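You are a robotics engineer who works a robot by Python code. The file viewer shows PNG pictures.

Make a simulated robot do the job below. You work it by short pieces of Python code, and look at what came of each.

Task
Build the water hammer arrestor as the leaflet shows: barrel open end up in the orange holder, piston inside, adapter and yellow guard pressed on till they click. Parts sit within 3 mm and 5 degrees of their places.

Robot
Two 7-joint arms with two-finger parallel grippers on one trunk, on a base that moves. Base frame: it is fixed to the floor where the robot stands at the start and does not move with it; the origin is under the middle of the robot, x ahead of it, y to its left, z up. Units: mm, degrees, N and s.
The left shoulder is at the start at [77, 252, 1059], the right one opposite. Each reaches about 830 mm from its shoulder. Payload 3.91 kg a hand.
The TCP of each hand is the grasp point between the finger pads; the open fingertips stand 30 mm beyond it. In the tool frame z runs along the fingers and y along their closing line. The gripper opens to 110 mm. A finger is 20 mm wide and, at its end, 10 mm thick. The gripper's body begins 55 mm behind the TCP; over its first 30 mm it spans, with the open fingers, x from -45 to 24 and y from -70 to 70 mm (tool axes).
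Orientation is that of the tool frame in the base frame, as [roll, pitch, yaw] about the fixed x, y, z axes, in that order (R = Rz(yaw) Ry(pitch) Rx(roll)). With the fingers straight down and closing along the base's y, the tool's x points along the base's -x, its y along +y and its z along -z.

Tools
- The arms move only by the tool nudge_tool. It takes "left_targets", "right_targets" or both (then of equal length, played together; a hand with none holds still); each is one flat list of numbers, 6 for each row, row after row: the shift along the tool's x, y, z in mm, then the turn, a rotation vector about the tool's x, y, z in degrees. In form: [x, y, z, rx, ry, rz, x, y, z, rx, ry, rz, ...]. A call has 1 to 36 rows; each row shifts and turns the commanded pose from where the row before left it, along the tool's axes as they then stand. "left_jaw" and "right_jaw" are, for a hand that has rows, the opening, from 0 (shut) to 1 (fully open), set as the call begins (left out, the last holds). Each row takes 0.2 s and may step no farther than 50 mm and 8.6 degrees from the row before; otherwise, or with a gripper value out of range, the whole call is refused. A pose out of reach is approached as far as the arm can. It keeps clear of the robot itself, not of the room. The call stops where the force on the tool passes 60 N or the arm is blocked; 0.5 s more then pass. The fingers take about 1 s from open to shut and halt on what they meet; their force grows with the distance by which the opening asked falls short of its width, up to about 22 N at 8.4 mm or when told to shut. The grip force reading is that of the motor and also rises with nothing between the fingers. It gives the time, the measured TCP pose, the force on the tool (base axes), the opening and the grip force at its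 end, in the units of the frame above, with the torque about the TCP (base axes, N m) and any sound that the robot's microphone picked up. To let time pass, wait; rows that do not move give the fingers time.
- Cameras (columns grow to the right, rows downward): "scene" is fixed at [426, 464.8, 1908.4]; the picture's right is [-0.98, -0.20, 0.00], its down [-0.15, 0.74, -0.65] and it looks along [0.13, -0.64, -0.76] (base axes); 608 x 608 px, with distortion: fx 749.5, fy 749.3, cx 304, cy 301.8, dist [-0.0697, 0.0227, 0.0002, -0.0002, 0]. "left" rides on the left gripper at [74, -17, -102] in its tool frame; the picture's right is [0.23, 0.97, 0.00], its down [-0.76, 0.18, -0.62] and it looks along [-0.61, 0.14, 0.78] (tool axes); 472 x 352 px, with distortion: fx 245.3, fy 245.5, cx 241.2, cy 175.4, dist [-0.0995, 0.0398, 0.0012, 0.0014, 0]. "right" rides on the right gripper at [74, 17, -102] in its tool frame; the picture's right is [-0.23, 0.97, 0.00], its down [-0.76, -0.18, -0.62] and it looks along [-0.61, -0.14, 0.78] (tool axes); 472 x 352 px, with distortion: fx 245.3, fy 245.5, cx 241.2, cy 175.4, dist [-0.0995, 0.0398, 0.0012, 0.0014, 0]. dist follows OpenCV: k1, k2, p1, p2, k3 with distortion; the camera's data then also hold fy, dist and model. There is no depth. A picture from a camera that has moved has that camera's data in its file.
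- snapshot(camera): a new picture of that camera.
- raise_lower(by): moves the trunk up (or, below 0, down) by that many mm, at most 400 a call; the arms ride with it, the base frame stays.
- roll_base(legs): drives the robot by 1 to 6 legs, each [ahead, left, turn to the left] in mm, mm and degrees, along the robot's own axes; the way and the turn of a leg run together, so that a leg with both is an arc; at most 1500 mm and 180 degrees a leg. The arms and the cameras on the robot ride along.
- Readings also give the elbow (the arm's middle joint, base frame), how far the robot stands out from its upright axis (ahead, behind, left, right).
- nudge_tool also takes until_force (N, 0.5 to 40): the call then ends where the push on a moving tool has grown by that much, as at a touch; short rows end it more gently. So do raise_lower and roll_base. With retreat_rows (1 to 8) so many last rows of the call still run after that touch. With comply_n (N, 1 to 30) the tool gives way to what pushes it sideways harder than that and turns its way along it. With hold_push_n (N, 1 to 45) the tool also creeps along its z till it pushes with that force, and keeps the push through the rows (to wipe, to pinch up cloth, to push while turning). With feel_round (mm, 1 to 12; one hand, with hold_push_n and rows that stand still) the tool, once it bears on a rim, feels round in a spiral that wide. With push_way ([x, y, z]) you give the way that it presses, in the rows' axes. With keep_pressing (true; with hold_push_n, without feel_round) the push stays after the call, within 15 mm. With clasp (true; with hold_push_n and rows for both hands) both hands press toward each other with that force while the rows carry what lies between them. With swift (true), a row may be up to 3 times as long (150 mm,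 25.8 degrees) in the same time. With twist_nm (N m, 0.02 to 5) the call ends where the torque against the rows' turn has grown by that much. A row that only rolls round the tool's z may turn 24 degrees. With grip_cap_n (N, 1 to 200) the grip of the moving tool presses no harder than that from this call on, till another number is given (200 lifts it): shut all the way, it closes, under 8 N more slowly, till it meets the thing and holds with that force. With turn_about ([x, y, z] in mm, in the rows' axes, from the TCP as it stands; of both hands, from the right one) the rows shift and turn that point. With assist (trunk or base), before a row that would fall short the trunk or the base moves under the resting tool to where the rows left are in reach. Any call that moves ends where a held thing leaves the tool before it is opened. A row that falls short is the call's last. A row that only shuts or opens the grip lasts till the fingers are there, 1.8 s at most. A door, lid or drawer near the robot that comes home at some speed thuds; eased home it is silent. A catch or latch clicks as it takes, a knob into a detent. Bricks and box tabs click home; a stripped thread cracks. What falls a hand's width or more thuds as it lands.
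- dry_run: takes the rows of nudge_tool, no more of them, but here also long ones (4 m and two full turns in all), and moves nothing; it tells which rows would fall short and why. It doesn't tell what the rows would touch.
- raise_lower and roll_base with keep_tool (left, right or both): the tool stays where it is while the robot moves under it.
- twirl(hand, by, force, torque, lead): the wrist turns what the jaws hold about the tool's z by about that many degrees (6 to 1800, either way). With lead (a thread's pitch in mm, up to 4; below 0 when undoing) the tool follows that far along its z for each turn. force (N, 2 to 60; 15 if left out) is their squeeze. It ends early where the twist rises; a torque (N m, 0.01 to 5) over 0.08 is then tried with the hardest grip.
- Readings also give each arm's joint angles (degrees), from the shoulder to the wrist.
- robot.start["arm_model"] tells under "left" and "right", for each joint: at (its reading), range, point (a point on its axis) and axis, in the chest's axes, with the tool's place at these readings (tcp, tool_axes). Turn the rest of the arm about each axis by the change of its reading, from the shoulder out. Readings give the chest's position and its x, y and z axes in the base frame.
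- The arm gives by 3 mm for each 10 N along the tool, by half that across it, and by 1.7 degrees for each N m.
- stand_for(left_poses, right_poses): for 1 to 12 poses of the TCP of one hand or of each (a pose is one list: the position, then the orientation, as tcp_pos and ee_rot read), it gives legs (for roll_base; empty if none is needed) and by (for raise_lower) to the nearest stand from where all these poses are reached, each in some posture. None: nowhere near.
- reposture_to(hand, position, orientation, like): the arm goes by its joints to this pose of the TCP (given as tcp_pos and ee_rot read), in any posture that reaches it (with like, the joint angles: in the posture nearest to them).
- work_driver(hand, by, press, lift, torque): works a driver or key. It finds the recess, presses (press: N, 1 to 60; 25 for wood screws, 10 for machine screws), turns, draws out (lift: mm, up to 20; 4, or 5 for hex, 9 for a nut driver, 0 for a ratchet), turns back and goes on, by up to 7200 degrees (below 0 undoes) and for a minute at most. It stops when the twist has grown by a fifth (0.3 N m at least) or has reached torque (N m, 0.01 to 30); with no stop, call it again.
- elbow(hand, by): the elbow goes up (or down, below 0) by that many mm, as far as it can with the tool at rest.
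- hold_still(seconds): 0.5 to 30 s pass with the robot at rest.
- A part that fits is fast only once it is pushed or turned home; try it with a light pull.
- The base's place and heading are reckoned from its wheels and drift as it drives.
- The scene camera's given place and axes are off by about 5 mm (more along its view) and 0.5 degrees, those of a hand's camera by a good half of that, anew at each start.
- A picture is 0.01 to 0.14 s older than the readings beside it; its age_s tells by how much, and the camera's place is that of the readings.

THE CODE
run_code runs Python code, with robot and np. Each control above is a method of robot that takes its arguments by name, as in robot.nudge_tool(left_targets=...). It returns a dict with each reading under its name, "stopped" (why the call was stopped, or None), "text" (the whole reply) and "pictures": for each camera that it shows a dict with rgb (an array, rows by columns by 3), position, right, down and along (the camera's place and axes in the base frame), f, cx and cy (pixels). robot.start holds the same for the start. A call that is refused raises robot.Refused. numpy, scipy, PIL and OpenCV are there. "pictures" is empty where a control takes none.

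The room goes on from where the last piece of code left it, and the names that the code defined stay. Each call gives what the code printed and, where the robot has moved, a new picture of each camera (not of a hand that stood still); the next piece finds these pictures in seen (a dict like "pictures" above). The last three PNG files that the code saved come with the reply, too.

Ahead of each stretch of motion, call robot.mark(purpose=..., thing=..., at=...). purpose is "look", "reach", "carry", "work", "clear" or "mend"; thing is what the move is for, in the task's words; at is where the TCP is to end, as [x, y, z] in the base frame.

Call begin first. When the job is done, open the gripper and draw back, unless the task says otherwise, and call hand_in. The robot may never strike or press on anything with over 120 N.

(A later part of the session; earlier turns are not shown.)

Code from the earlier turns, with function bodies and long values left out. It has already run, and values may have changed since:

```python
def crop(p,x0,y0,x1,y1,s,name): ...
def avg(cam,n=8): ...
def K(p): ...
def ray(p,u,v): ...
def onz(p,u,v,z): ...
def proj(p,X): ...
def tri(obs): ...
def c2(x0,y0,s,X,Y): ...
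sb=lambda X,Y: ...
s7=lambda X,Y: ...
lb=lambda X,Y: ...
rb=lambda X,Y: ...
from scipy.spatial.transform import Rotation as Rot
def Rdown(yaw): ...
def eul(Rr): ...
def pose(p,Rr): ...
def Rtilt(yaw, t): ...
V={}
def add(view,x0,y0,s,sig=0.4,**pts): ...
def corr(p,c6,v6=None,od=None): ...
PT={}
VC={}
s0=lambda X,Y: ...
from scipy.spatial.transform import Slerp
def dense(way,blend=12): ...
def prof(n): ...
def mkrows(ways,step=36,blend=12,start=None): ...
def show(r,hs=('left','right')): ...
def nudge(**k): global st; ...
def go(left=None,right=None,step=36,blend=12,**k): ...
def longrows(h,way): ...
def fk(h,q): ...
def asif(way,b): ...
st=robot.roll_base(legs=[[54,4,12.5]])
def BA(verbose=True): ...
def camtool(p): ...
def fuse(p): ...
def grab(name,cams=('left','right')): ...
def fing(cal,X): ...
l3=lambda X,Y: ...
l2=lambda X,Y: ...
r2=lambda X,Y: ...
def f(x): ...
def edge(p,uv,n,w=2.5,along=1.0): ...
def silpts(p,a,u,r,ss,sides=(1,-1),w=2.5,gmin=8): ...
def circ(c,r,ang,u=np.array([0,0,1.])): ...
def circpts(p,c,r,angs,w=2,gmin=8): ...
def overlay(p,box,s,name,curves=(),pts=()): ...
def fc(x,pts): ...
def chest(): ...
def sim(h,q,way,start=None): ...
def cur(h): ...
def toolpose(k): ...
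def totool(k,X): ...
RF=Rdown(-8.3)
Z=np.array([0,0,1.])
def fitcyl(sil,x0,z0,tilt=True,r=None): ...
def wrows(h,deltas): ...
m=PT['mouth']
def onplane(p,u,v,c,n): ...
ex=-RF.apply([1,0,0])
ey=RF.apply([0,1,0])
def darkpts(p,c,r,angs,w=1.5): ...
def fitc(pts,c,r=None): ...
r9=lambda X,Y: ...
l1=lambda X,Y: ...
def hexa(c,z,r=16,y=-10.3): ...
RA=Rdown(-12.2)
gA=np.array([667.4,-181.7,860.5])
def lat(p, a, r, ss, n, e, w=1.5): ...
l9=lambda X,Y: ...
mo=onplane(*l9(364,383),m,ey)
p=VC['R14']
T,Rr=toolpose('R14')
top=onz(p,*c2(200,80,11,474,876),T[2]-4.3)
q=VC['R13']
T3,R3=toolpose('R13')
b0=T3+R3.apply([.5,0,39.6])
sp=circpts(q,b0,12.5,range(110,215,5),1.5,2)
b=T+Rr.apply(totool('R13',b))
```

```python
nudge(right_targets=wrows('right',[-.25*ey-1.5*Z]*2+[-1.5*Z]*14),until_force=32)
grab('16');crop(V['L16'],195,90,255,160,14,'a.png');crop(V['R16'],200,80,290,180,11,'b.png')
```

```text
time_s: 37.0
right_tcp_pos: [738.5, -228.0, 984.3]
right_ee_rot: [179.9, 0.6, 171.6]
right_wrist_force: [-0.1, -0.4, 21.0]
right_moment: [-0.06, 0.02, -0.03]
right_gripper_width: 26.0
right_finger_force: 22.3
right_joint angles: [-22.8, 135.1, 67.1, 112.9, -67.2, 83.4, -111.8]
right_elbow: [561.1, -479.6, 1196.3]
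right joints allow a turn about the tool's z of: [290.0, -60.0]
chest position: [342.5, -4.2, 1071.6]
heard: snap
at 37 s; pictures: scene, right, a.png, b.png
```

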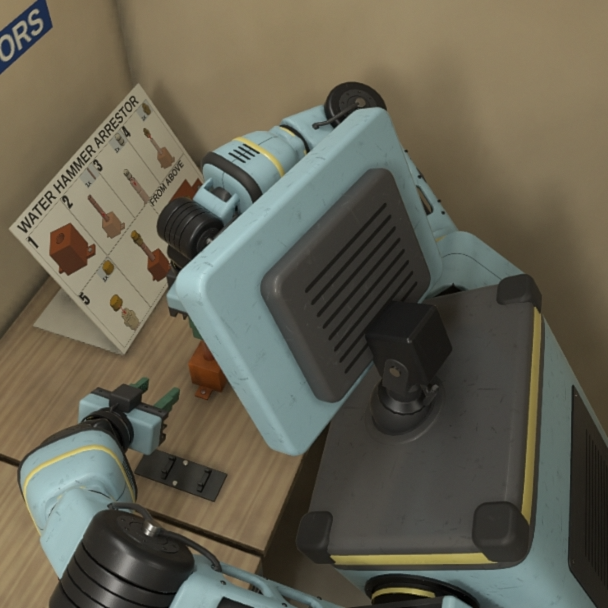

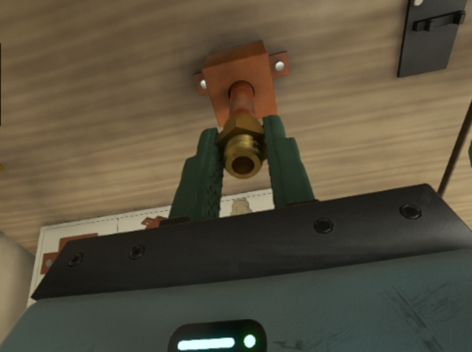

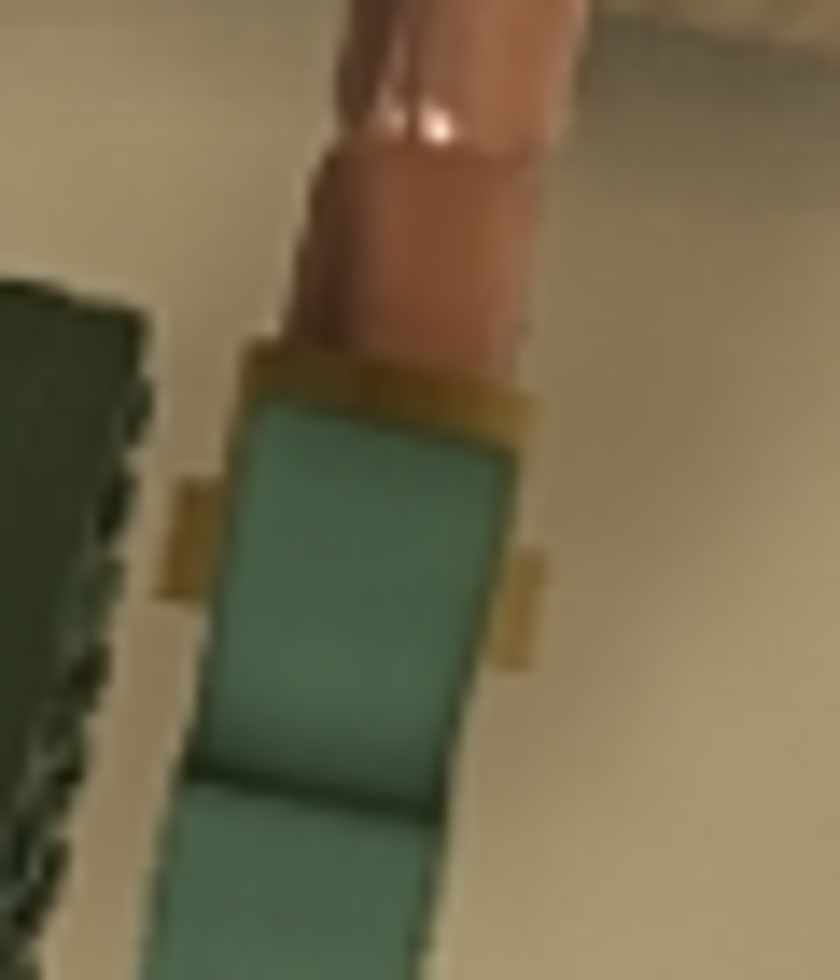

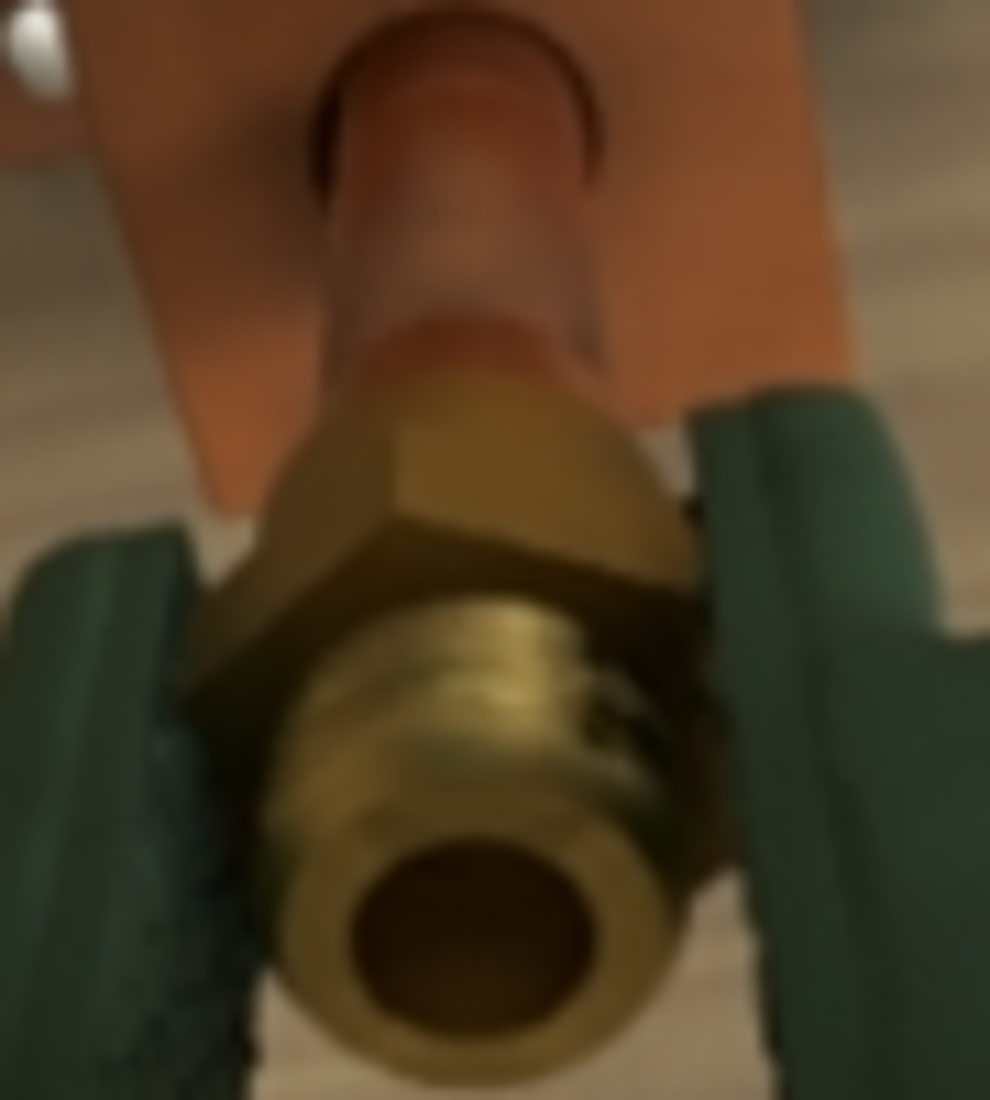

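```python
g=PT['gd'].copy();RG=Rdown(-35);print(g)
robot.mark(purpose="clear",thing="adapter",at=[739.5,-228,985])
nudge(right_targets=wrows('right',[3*Z,3*Z]))
pr,Rr=cur('right')
way=[(pr+[0,0,58],RF),([735,-310,1043],Rdown(-14)),([g[0],g[1]+15,935],RG),([g[0],g[1],885],RG)]
rows=mkrows(dict(right=way),step=40,blend=9);rows['right_targets']=[0.]*6+rows['right_targets']
d=robot.dry_run(**rows);print(d['text'])
if d['text'].startswith('every'):
    robot.mark(purpose="reach",thing="yellow guard",at=[float(g[0]),float(g[1]),885])
    nudge(**rows,right_jaw=.42);grab('17');crop(V['R17'],190,70,300,170,10,'a.png');crop(V['L17'],190,40,280,165,9,'b.png')
```

```text
[ 717.55 -606.3   833.89]
time_s: 37.6
right_tcp_pos: [739.0, -228.2, 984.2]
right_ee_rot: [179.8, 0.5, 171.7]
right_wrist_force: [0.6, 1.3, 9.2]
right_moment: [0.07, -0.13, 0.0]
right_gripper_width: 26.3
right_finger_force: 21.7
right_joint angles: [-22.8, 135.0, 67.0, 112.8, -66.9, 83.4, -111.9]
right_elbow: [559.8, -480.6, 1195.3]
right joints allow a turn about the tool's z of: [290.0, -60.0]
chest position: [344.3, -3.1, 1070.7]
every row is in reach
time_s: 41.9
right_tcp_pos: [716.3, -607.9, 882.9]
right_ee_rot: [-179.3, -0.2, 145.2]
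right_wrist_force: [0.2, 0.2, 0.4]
right_moment: [0.01, -0.01, 0.0]
right_gripper_width: 46.4
right_finger_force: 0.0
right_joint angles: [-25.1, 98.4, 54.6, 86.6, -85.7, 87.7, -143.7]
right_elbow: [411.4, -582.8, 1086.5]
right joints allow a turn about the tool's z of: [310.0, -20.0]
chest position: [344.6, -3.3, 1071.0]
at 42 s; pictures: scene, right, a.png, b.png
```

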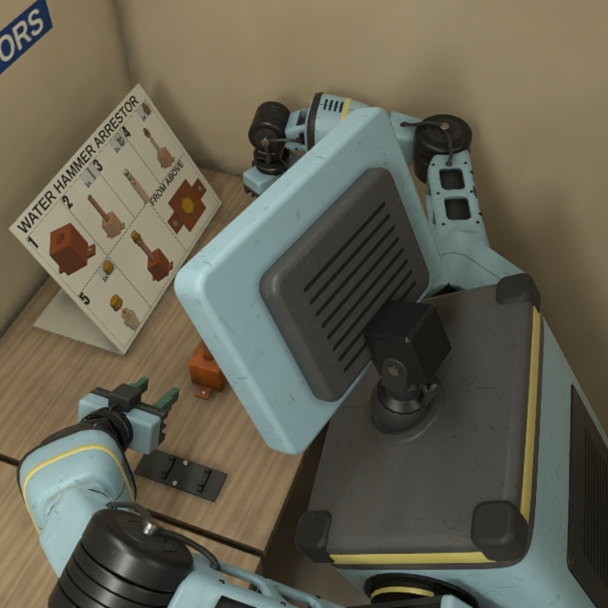

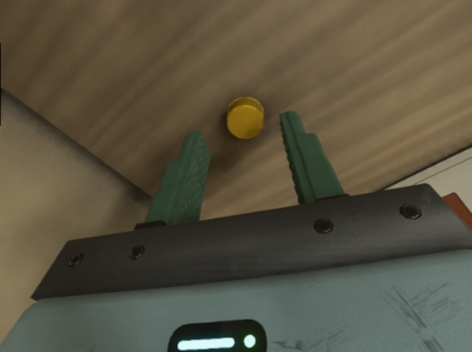

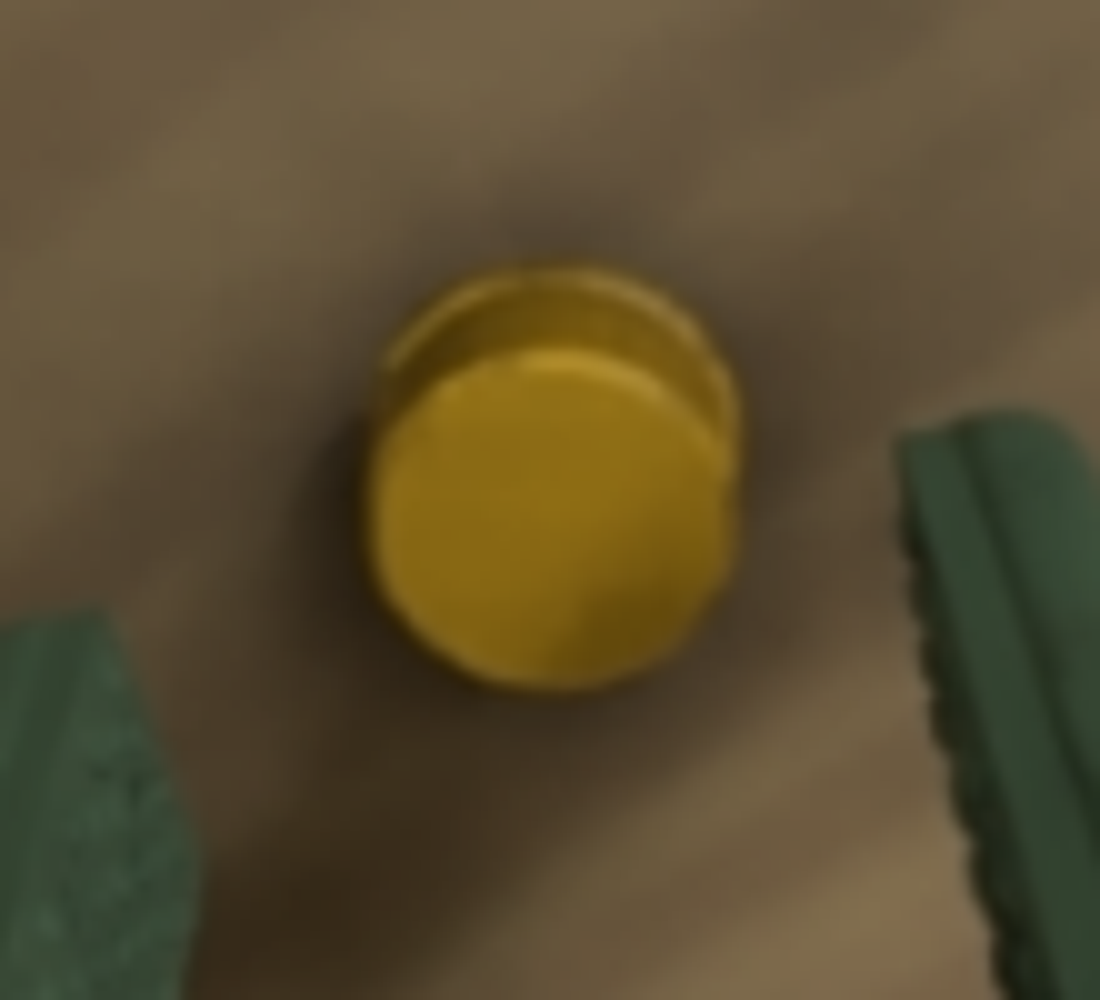

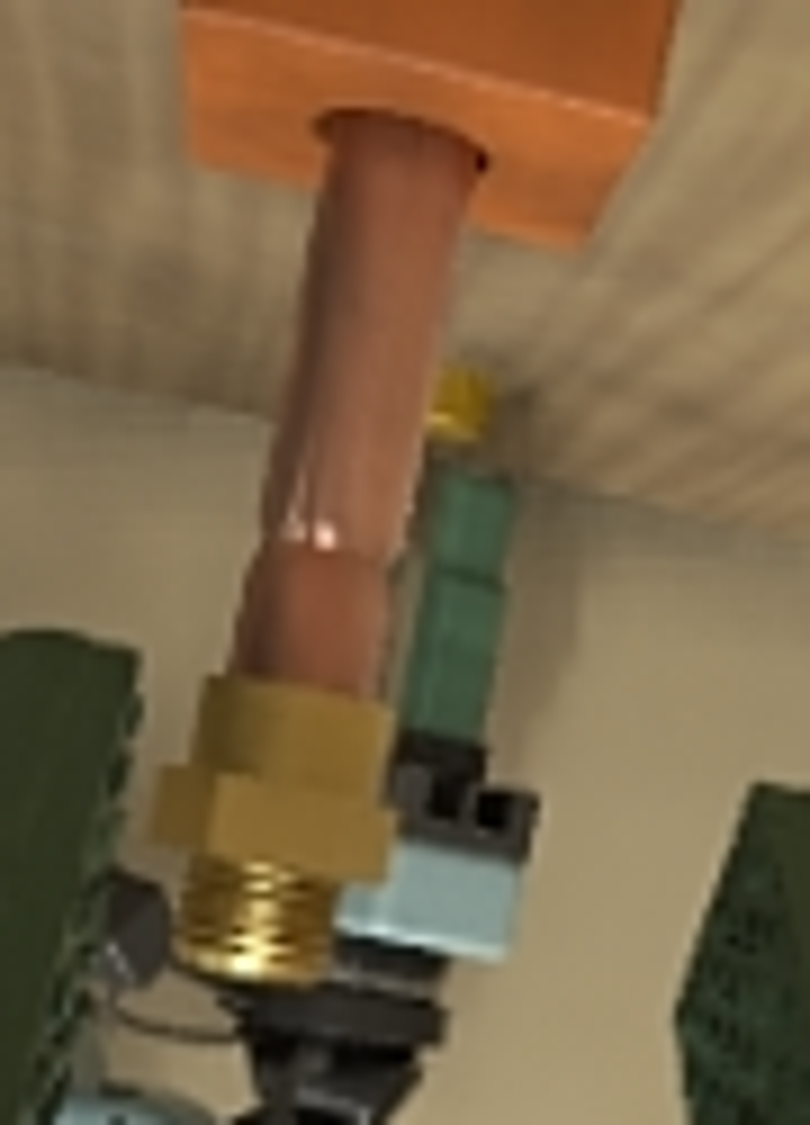

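```python
add('R17',190,70,10,gd=(553,523))
add('L17',190,40,9,hnlt=(180,5),hflt=(655,121),hfrt=(580,252),hnrt=(188,160))
BA(False);g=PT['gd'];print(g,totool('R17',g),toolpose('R17')[0],cur('right')[0])
p=VC['R17'];gp=circpts(p,g,12,range(0,360,8),1.5,4);c,r_=fitc(gp,g);print(c,r_,totool('R17',c))
overlay(p,(215,85,275,150),14,'a.png',[circ(c,r_,range(0,360,6)),circ([c[0],c[1],820.3],r_+.8,range(0,360,6))])
p=VC['L17'];l=lambda X,Y:onplane(p,*c2(190,40,9,X,Y),m,ey)
print('crimp',l(330,545),'skirt',l(301,690),'hex top',l(265,860),'top',l(247,976))
```

```text
[ 717.4  -606.67  833.61] [-0.25  1.92 48.88] [ 716.59 -607.76  882.51] [ 716.49 -607.84  882.51]
[ 717.48 -606.82  833.61] 12.572433869557871 [-0.4   1.84 48.88]
crimp [ 740.09 -227.76  930.36] skirt [ 739.92 -227.73  948.93] hex top [ 739.44 -227.66  970.97] top [ 739.9  -227.73  986.01]
at 42 s; pictures: a.png
```

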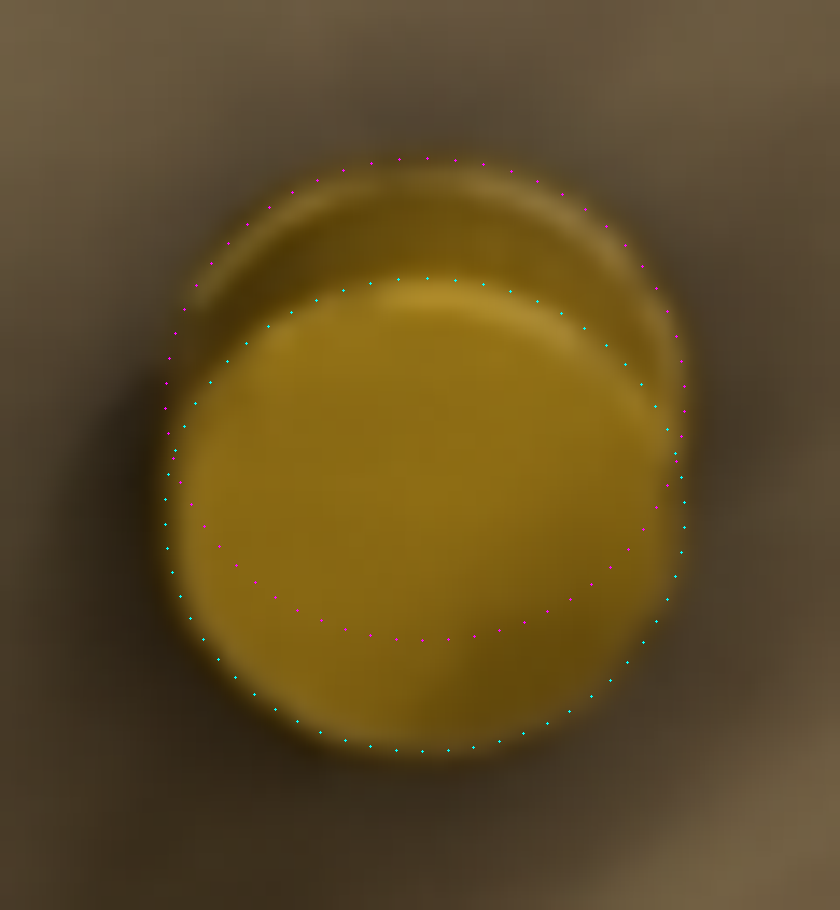

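```python
gG=np.array([717.4,-606.9,854.8]);_,Rr=cur('right');Rg=Slerp([0,1],Rot.concatenate([Rr,RG]))(.6)
robot.mark(purpose="reach",thing="yellow guard",at=list(map(float,gG)))
go(right=[(gG,Rg)],step=12)
nudge(right_targets=[0]*6,right_jaw=0)
grab('18',('right',))
if 21<st['right_gripper_width']<27:
    pr,Rr=cur('right');gaxis=Rr.inv().apply(Z);gbz=pr[2]-820.3;print(pr,gaxis*57.3,gbz)
    overG=np.array([739.7,-228.3,985.5+gbz+6])
    robot.mark(purpose="carry",thing="yellow guard",at=list(map(float,overG)))
    go(right=[(pr+[0,0,70],RG),([735,-300,1045],Rdown(-12)),(overG,RF)],step=40,blend=14)
    grab('19');crop(V['L19'],185,110,245,180,14,'a.png');crop(V['R19'],200,80,290,170,11,'b.png');crop(V['R18'],200,80,290,170,11,'c.png')
```

```text
time_s: 43.1
right_tcp_pos: [717.4, -606.7, 853.8]
right_ee_rot: [-179.7, 0.1, 144.8]
right_wrist_force: [0.2, 0.4, -0.6]
right_moment: [-0.02, -0.02, -0.01]
right_gripper_width: 46.4
right_finger_force: 0.0
right_joint angles: [-27.4, 98.4, 52.4, 87.0, -85.7, 82.8, -143.0]
right_elbow: [414.2, -586.1, 1079.6]
right joints allow a turn about the tool's z of: [310.0, -20.0]
chest position: [344.6, -3.4, 1070.9]
time_s: 43.8
right_tcp_pos: [717.5, -607.1, 853.9]
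right_ee_rot: [-180.0, -0.3, 144.6]
right_wrist_force: [0.3, 0.1, 0.2]
right_mean force: [-0.28, 0.15, -0.32]
right_moment: [0.02, 0.02, 0.02]
right_gripper_width: 24.1
right_finger_force: 22.0
right_joint angles: [-27.5, 98.5, 52.4, 86.5, -85.1, 82.8, -143.4]
right_elbow: [414.2, -586.1, 1079.6]
right joints allow a turn about the tool's z of: [310.0, -20.0]
chest position: [344.6, -3.4, 1070.9]
[ 716.77 -606.96  854.35] [  0.31  -0.02 -57.3 ] 34.04606493438962
time_s: 47.1
right_tcp_pos: [738.6, -227.6, 1023.6]
right_ee_rot: [-179.6, 0.2, 171.9]
right_wrist_force: [-0.5, -0.1, -0.8]
right_moment: [0.02, 0.01, 0.0]
right_gripper_width: 24.1
right_finger_force: 21.7
right_joint angles: [-18.6, 136.4, 67.9, 109.8, -62.5, 87.4, -113.8]
right_elbow: [550.6, -473.1, 1214.7]
right joints allow a turn about the tool's z of: [290.0, -60.0]
chest position: [344.6, -3.4, 1070.7]
at 47 s; pictures: scene, right, a.png, b.png, c.png
```

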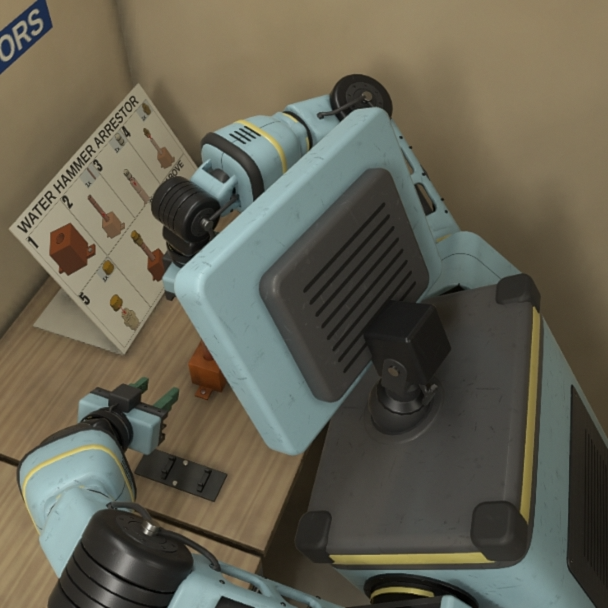

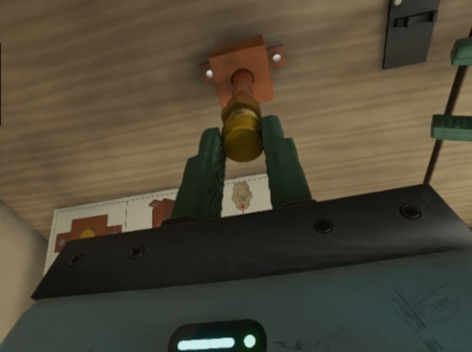

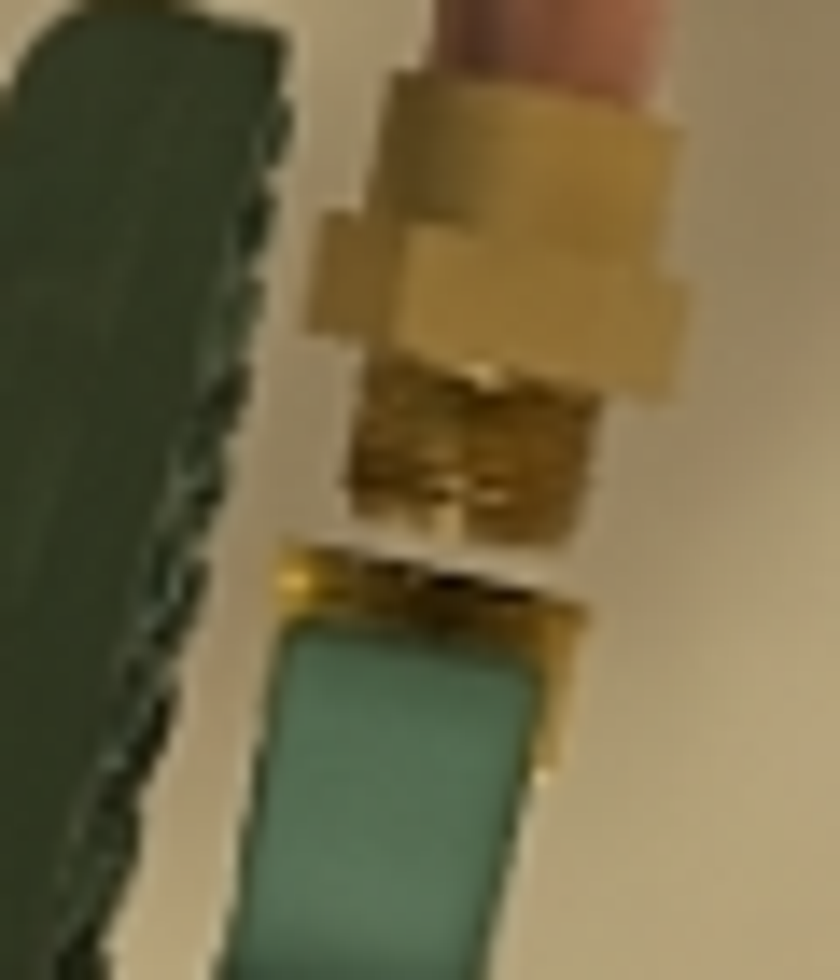

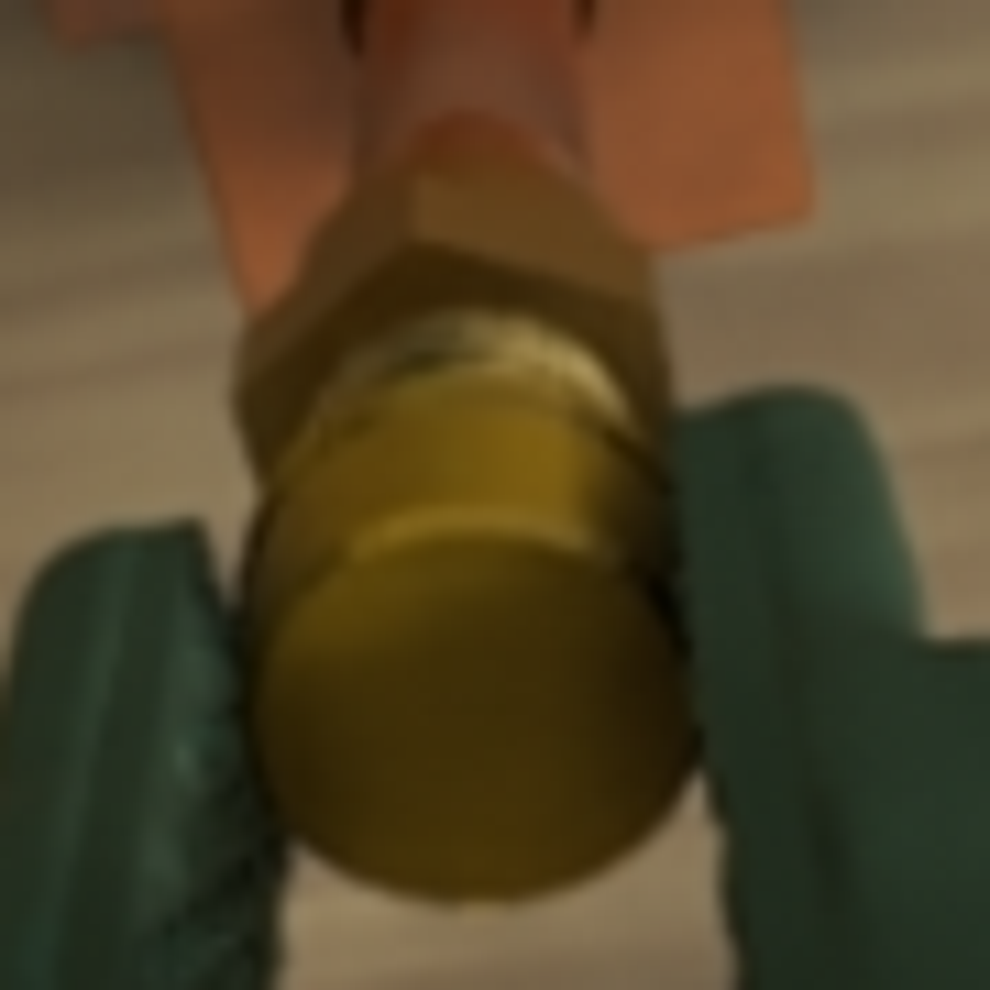

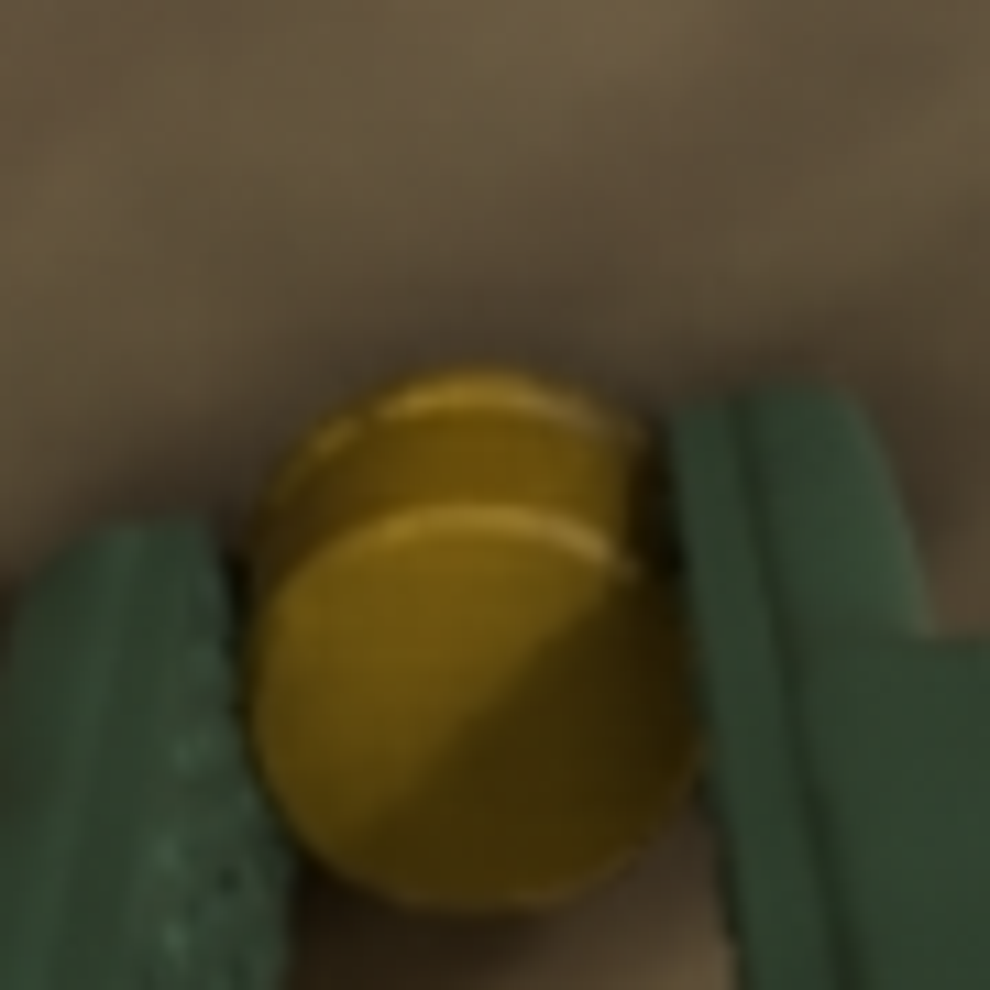

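```python
p=VC['L19'];l=lambda X,Y:onplane(p,*c2(185,110,14,X,Y),m,ey)
tp=l(457,531);print('top',tp,'guard bottom',(l(280,546)+l(591,608))/2-tp,'hextop',(l(305,332)+l(674,401))/2-tp)
print('thread',lat(p,tp,10.2,np.arange(-11,-3,.5),ey,ex),'skirt',lat(p,tp,12.3,np.arange(-34,-26,.5),ey,ex),'guard',lat(p,tp-ex,12.8,np.arange(5,8,.3),ey,ex))
p=VC['R19'];T,Rr=toolpose('R19');r_=lambda X,Y,z:onz(p,*c2(200,80,11,X,Y),z)
hv=[r_(234,402,972),r_(413,243,972),r_(657,305,972)];print('hex verts',[(round((h-m)@ex,2),round((h-m)@ey,2)) for h in hv])
print('barrel y',lat(p,m,9.3,range(-70,-35,2),ex,ey))
q=VC['R18'];T3,R3=toolpose('R18');b0=T3+R3.apply([0,0,20.7]);sp=circpts(q,b0,12.4,list(range(-60,75,5))+list(range(120,215,5)),1.5,2);b,rr=fitc(sp,b0);bt=totool('R18',b);print('guard top in tool',bt,rr)
b=T+Rr.apply(bt+[0,0,13.3]);print('guard bottom',(b-m)@ex,(b-m)@ey,b[2],'axis',Rr.apply(Z)*57.3)
```

```text
top [ 739.58 -227.68  985.57] guard bottom [-0.99  0.14  4.08] hextop [  0.21  -0.03 -13.83]
thread (array([-0.12,  9.82]), array([0.06, 0.06])) skirt (array([-0.09, 12.13]), array([0.05, 0.05])) guard (array([ 0.78, 11.85]), array([0.09, 0.09]))
hex verts [(np.float64(-7.72), np.float64(-13.58)), (np.float64(-15.27), np.float64(-0.36)), (np.float64(-8.18), np.float64(13.12))]
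barrel y (array([-0.52,  9.6 ]), array([0.36, 0.18]))
guard top in tool [-0.67  0.01 20.7 ] 12.6211394003663
guard bottom -0.9660356730429837 0.007542632823717749 990.0218342250869 axis [  0.14  -0.37 -57.3 ]
at 47 s; pictures: none, as the robot has not moved
```

```python
robot.mark(purpose="work",thing="yellow guard",at=[739.4,-228.1,1007.5])
nudge(right_targets=wrows('right',[.8*ex-.35*ey-1.5*Z]+[-2*Z]*4+[-1.5*Z]*8),until_force=18)
grab('20');crop(V['L20'],185,110,245,180,14,'a.png');crop(V['R20'],200,80,290,170,11,'b.png')
```

```text
time_s: 50.0
right_tcp_pos: [738.9, -227.1, 1006.7]
right_ee_rot: [-179.7, 0.3, 171.9]
right_wrist_force: [-0.7, -1.2, 7.9]
right_moment: [-0.03, 0.02, 0.0]
right_gripper_width: 24.1
right_finger_force: 22.5
right_joint angles: [-20.6, 135.9, 68.1, 111.1, -64.5, 86.1, -112.8]
right_elbow: [558.0, -473.3, 1205.2]
right joints allow a turn about the tool's z of: [290.0, -60.0]
chest position: [342.2, -3.2, 1070.5]
at 50 s; pictures: scene, right, a.png, b.png
```

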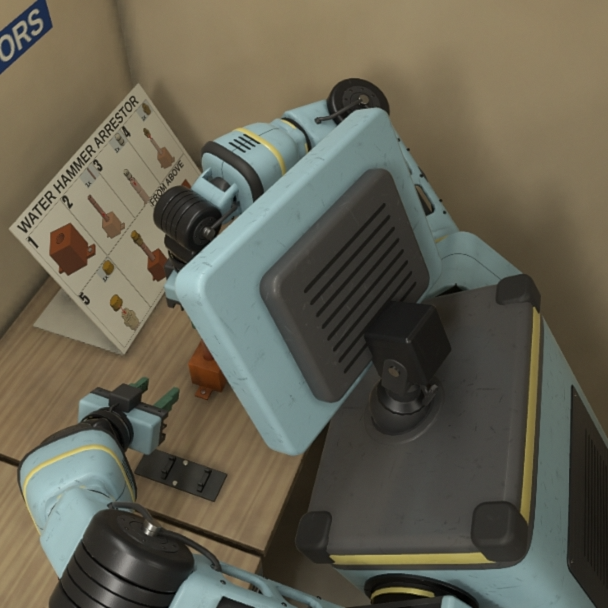

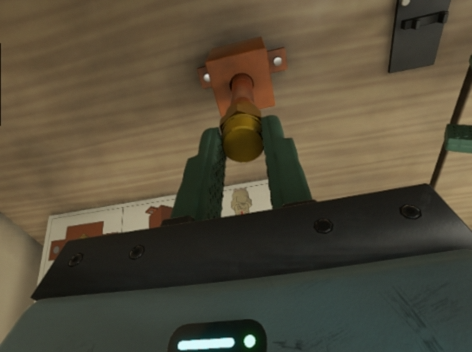

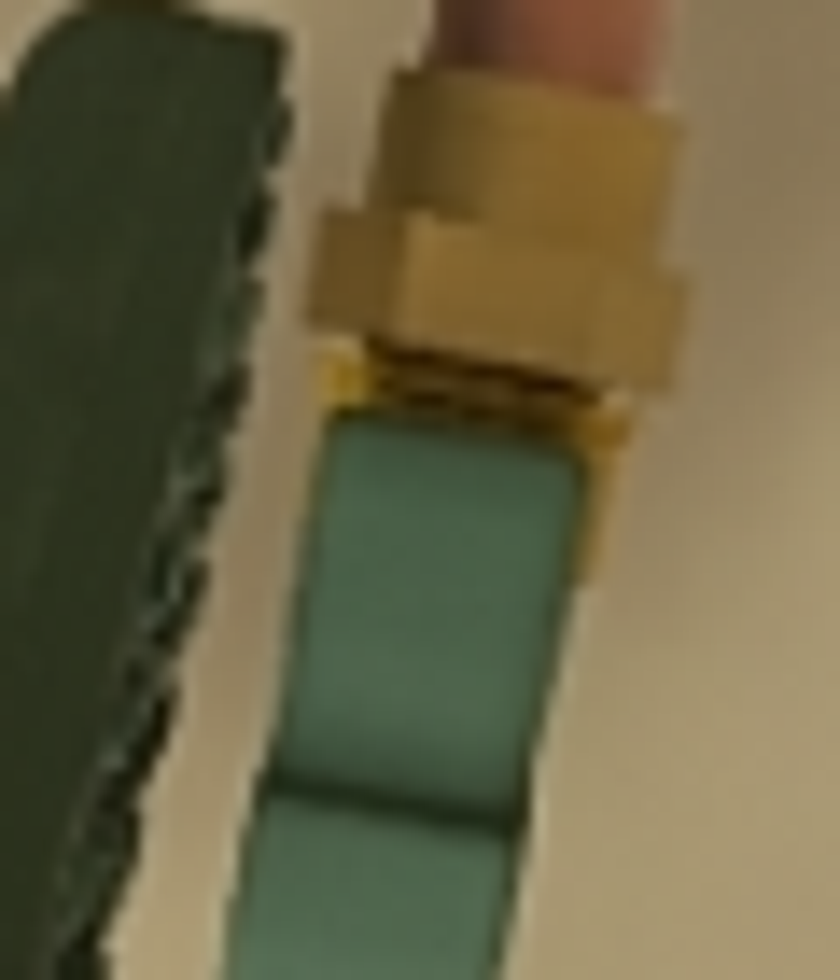

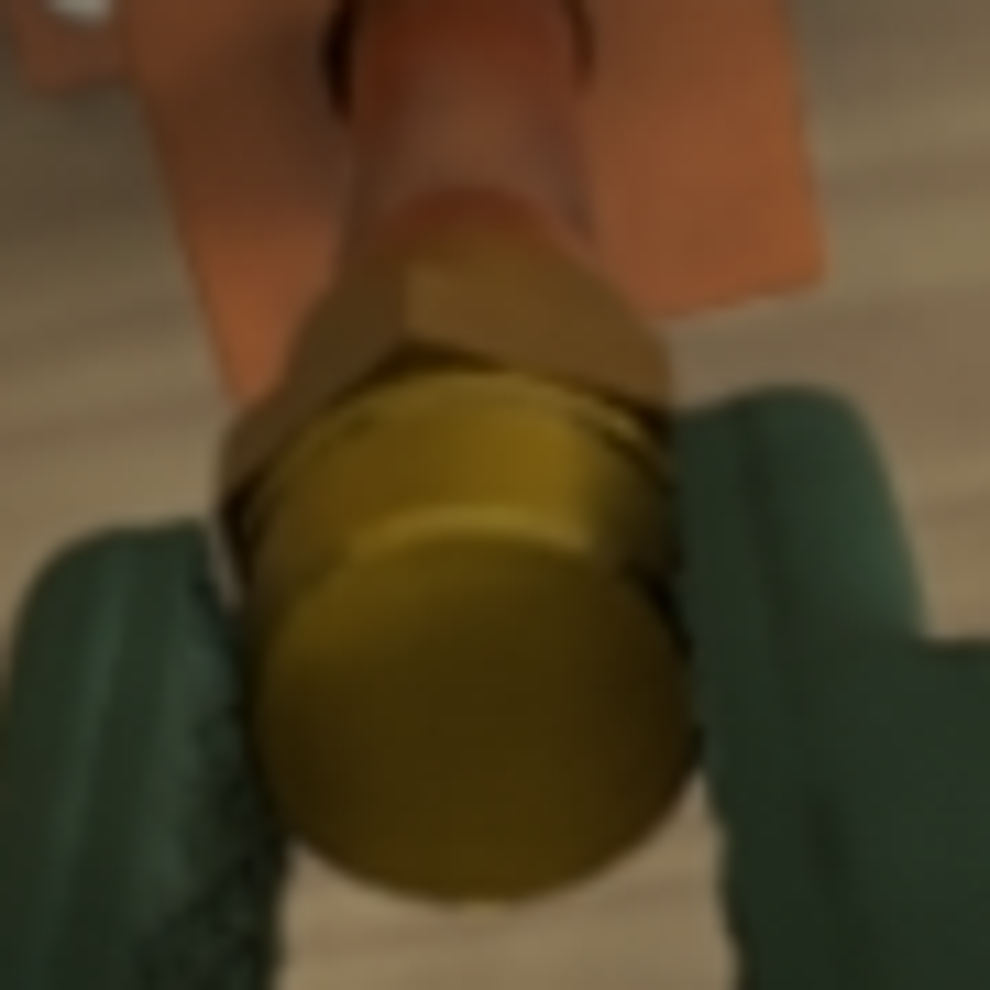

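```python
nudge(right_targets=wrows('right',[-1*Z]*6),until_force=13)
grab('21');crop(V['L21'],185,110,245,180,14,'a.png');crop(V['R21'],200,80,290,170,11,'b.png')
```

```text
time_s: 51.4
right_tcp_pos: [739.4, -227.8, 1006.5]
right_ee_rot: [-179.8, 0.5, 171.9]
right_wrist_force: [-1.1, 0.2, 19.2]
right_moment: [-0.02, 0.0, -0.09]
right_gripper_width: 24.1
right_finger_force: 22.5
right_joint angles: [-20.6, 135.8, 67.9, 111.3, -64.9, 85.8, -112.8]
right_elbow: [559.9, -475.7, 1206.1]
right joints allow a turn about the tool's z of: [290.0, -60.0]
chest position: [341.8, -2.8, 1070.5]
heard: snap
at 51 s; pictures: scene, a.png, b.png
```

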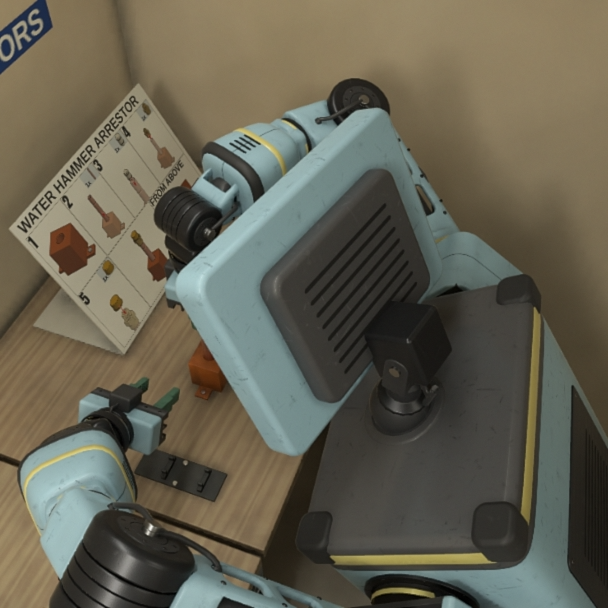

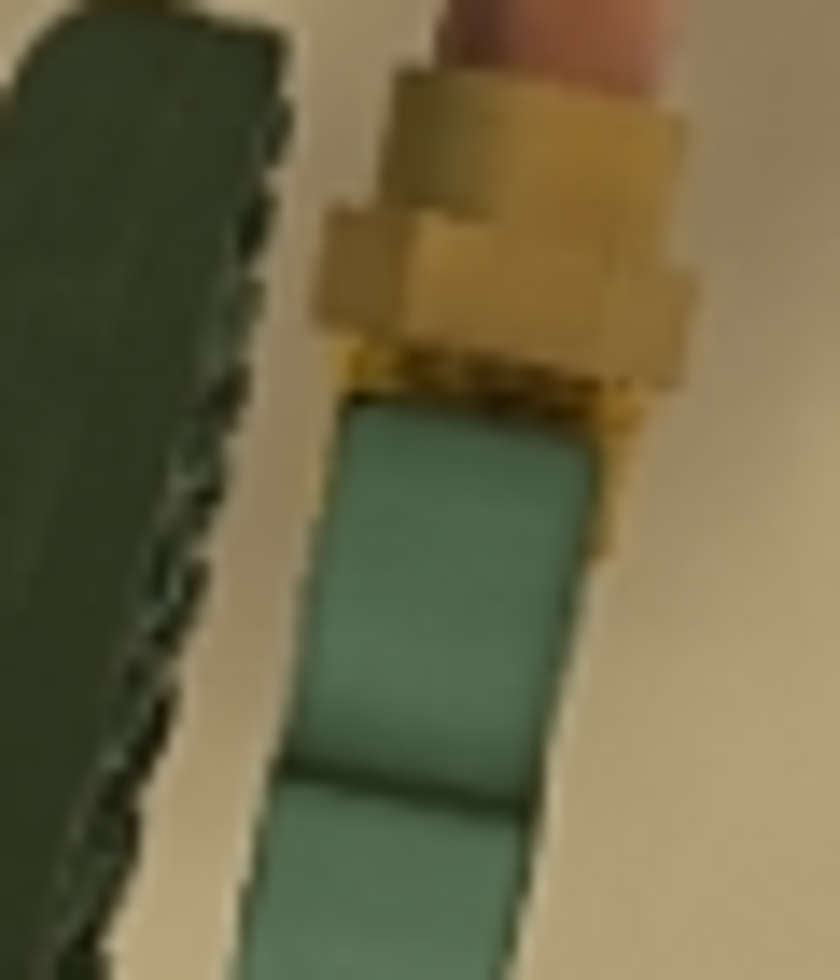

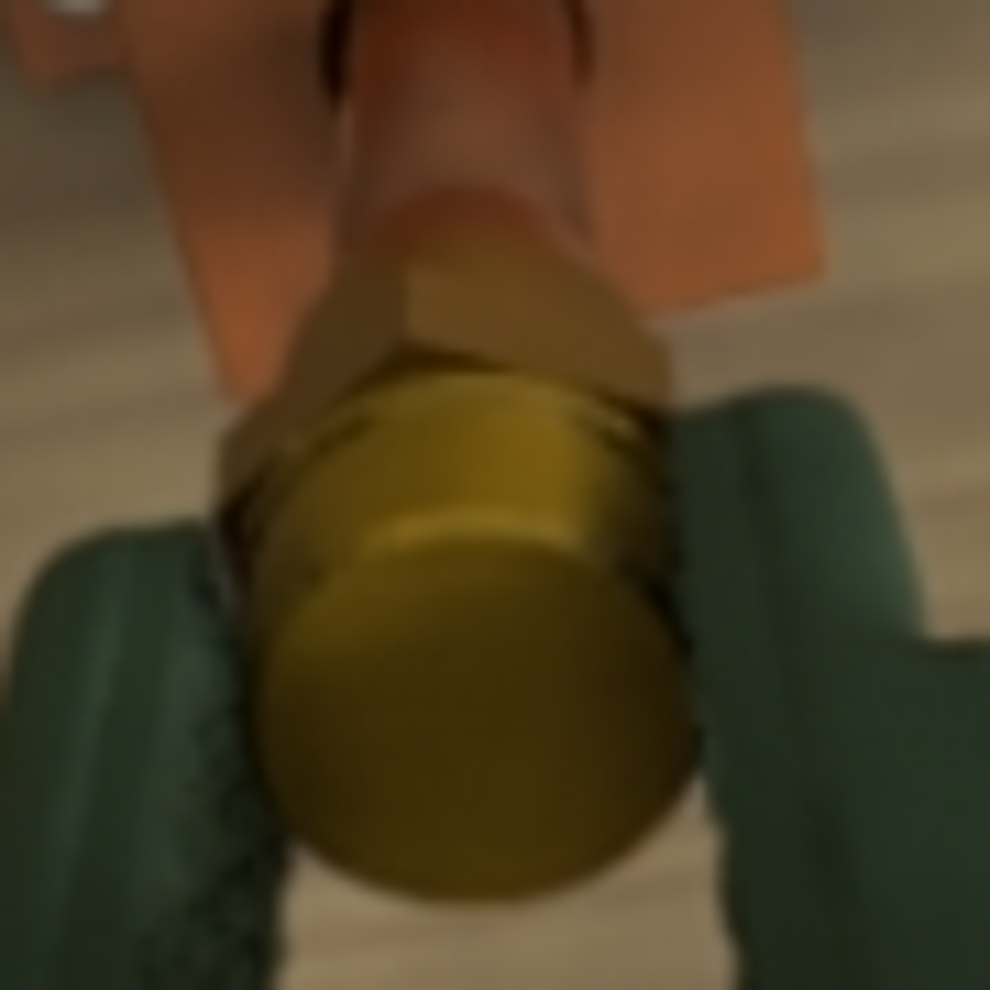

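```python
robot.mark(purpose="work",thing="yellow guard and adapter (light pull check)",at=[739.6,-228,1011])
nudge(right_targets=wrows('right',[3.25*Z]*4))
grab('22');crop(V['L22'],185,90,255,180,11,'a.png');crop(V['L21'],185,90,255,180,11,'b.png')
```

```text
time_s: 52.5
right_tcp_pos: [740.5, -227.7, 1009.1]
right_ee_rot: [-179.7, 0.2, 171.8]
right_wrist_force: [0.1, 0.7, -1.2]
right_moment: [0.01, 0.01, 0.0]
right_gripper_width: 24.0
right_finger_force: 22.1
right_joint angles: [-20.2, 136.0, 67.9, 110.8, -64.1, 86.3, -113.1]
right_elbow: [558.1, -471.1, 1205.7]
right joints allow a turn about the tool's z of: [290.0, -60.0]
chest position: [344.8, -5.0, 1069.8]
at 53 s; pictures: scene, right, a.png, b.png
```

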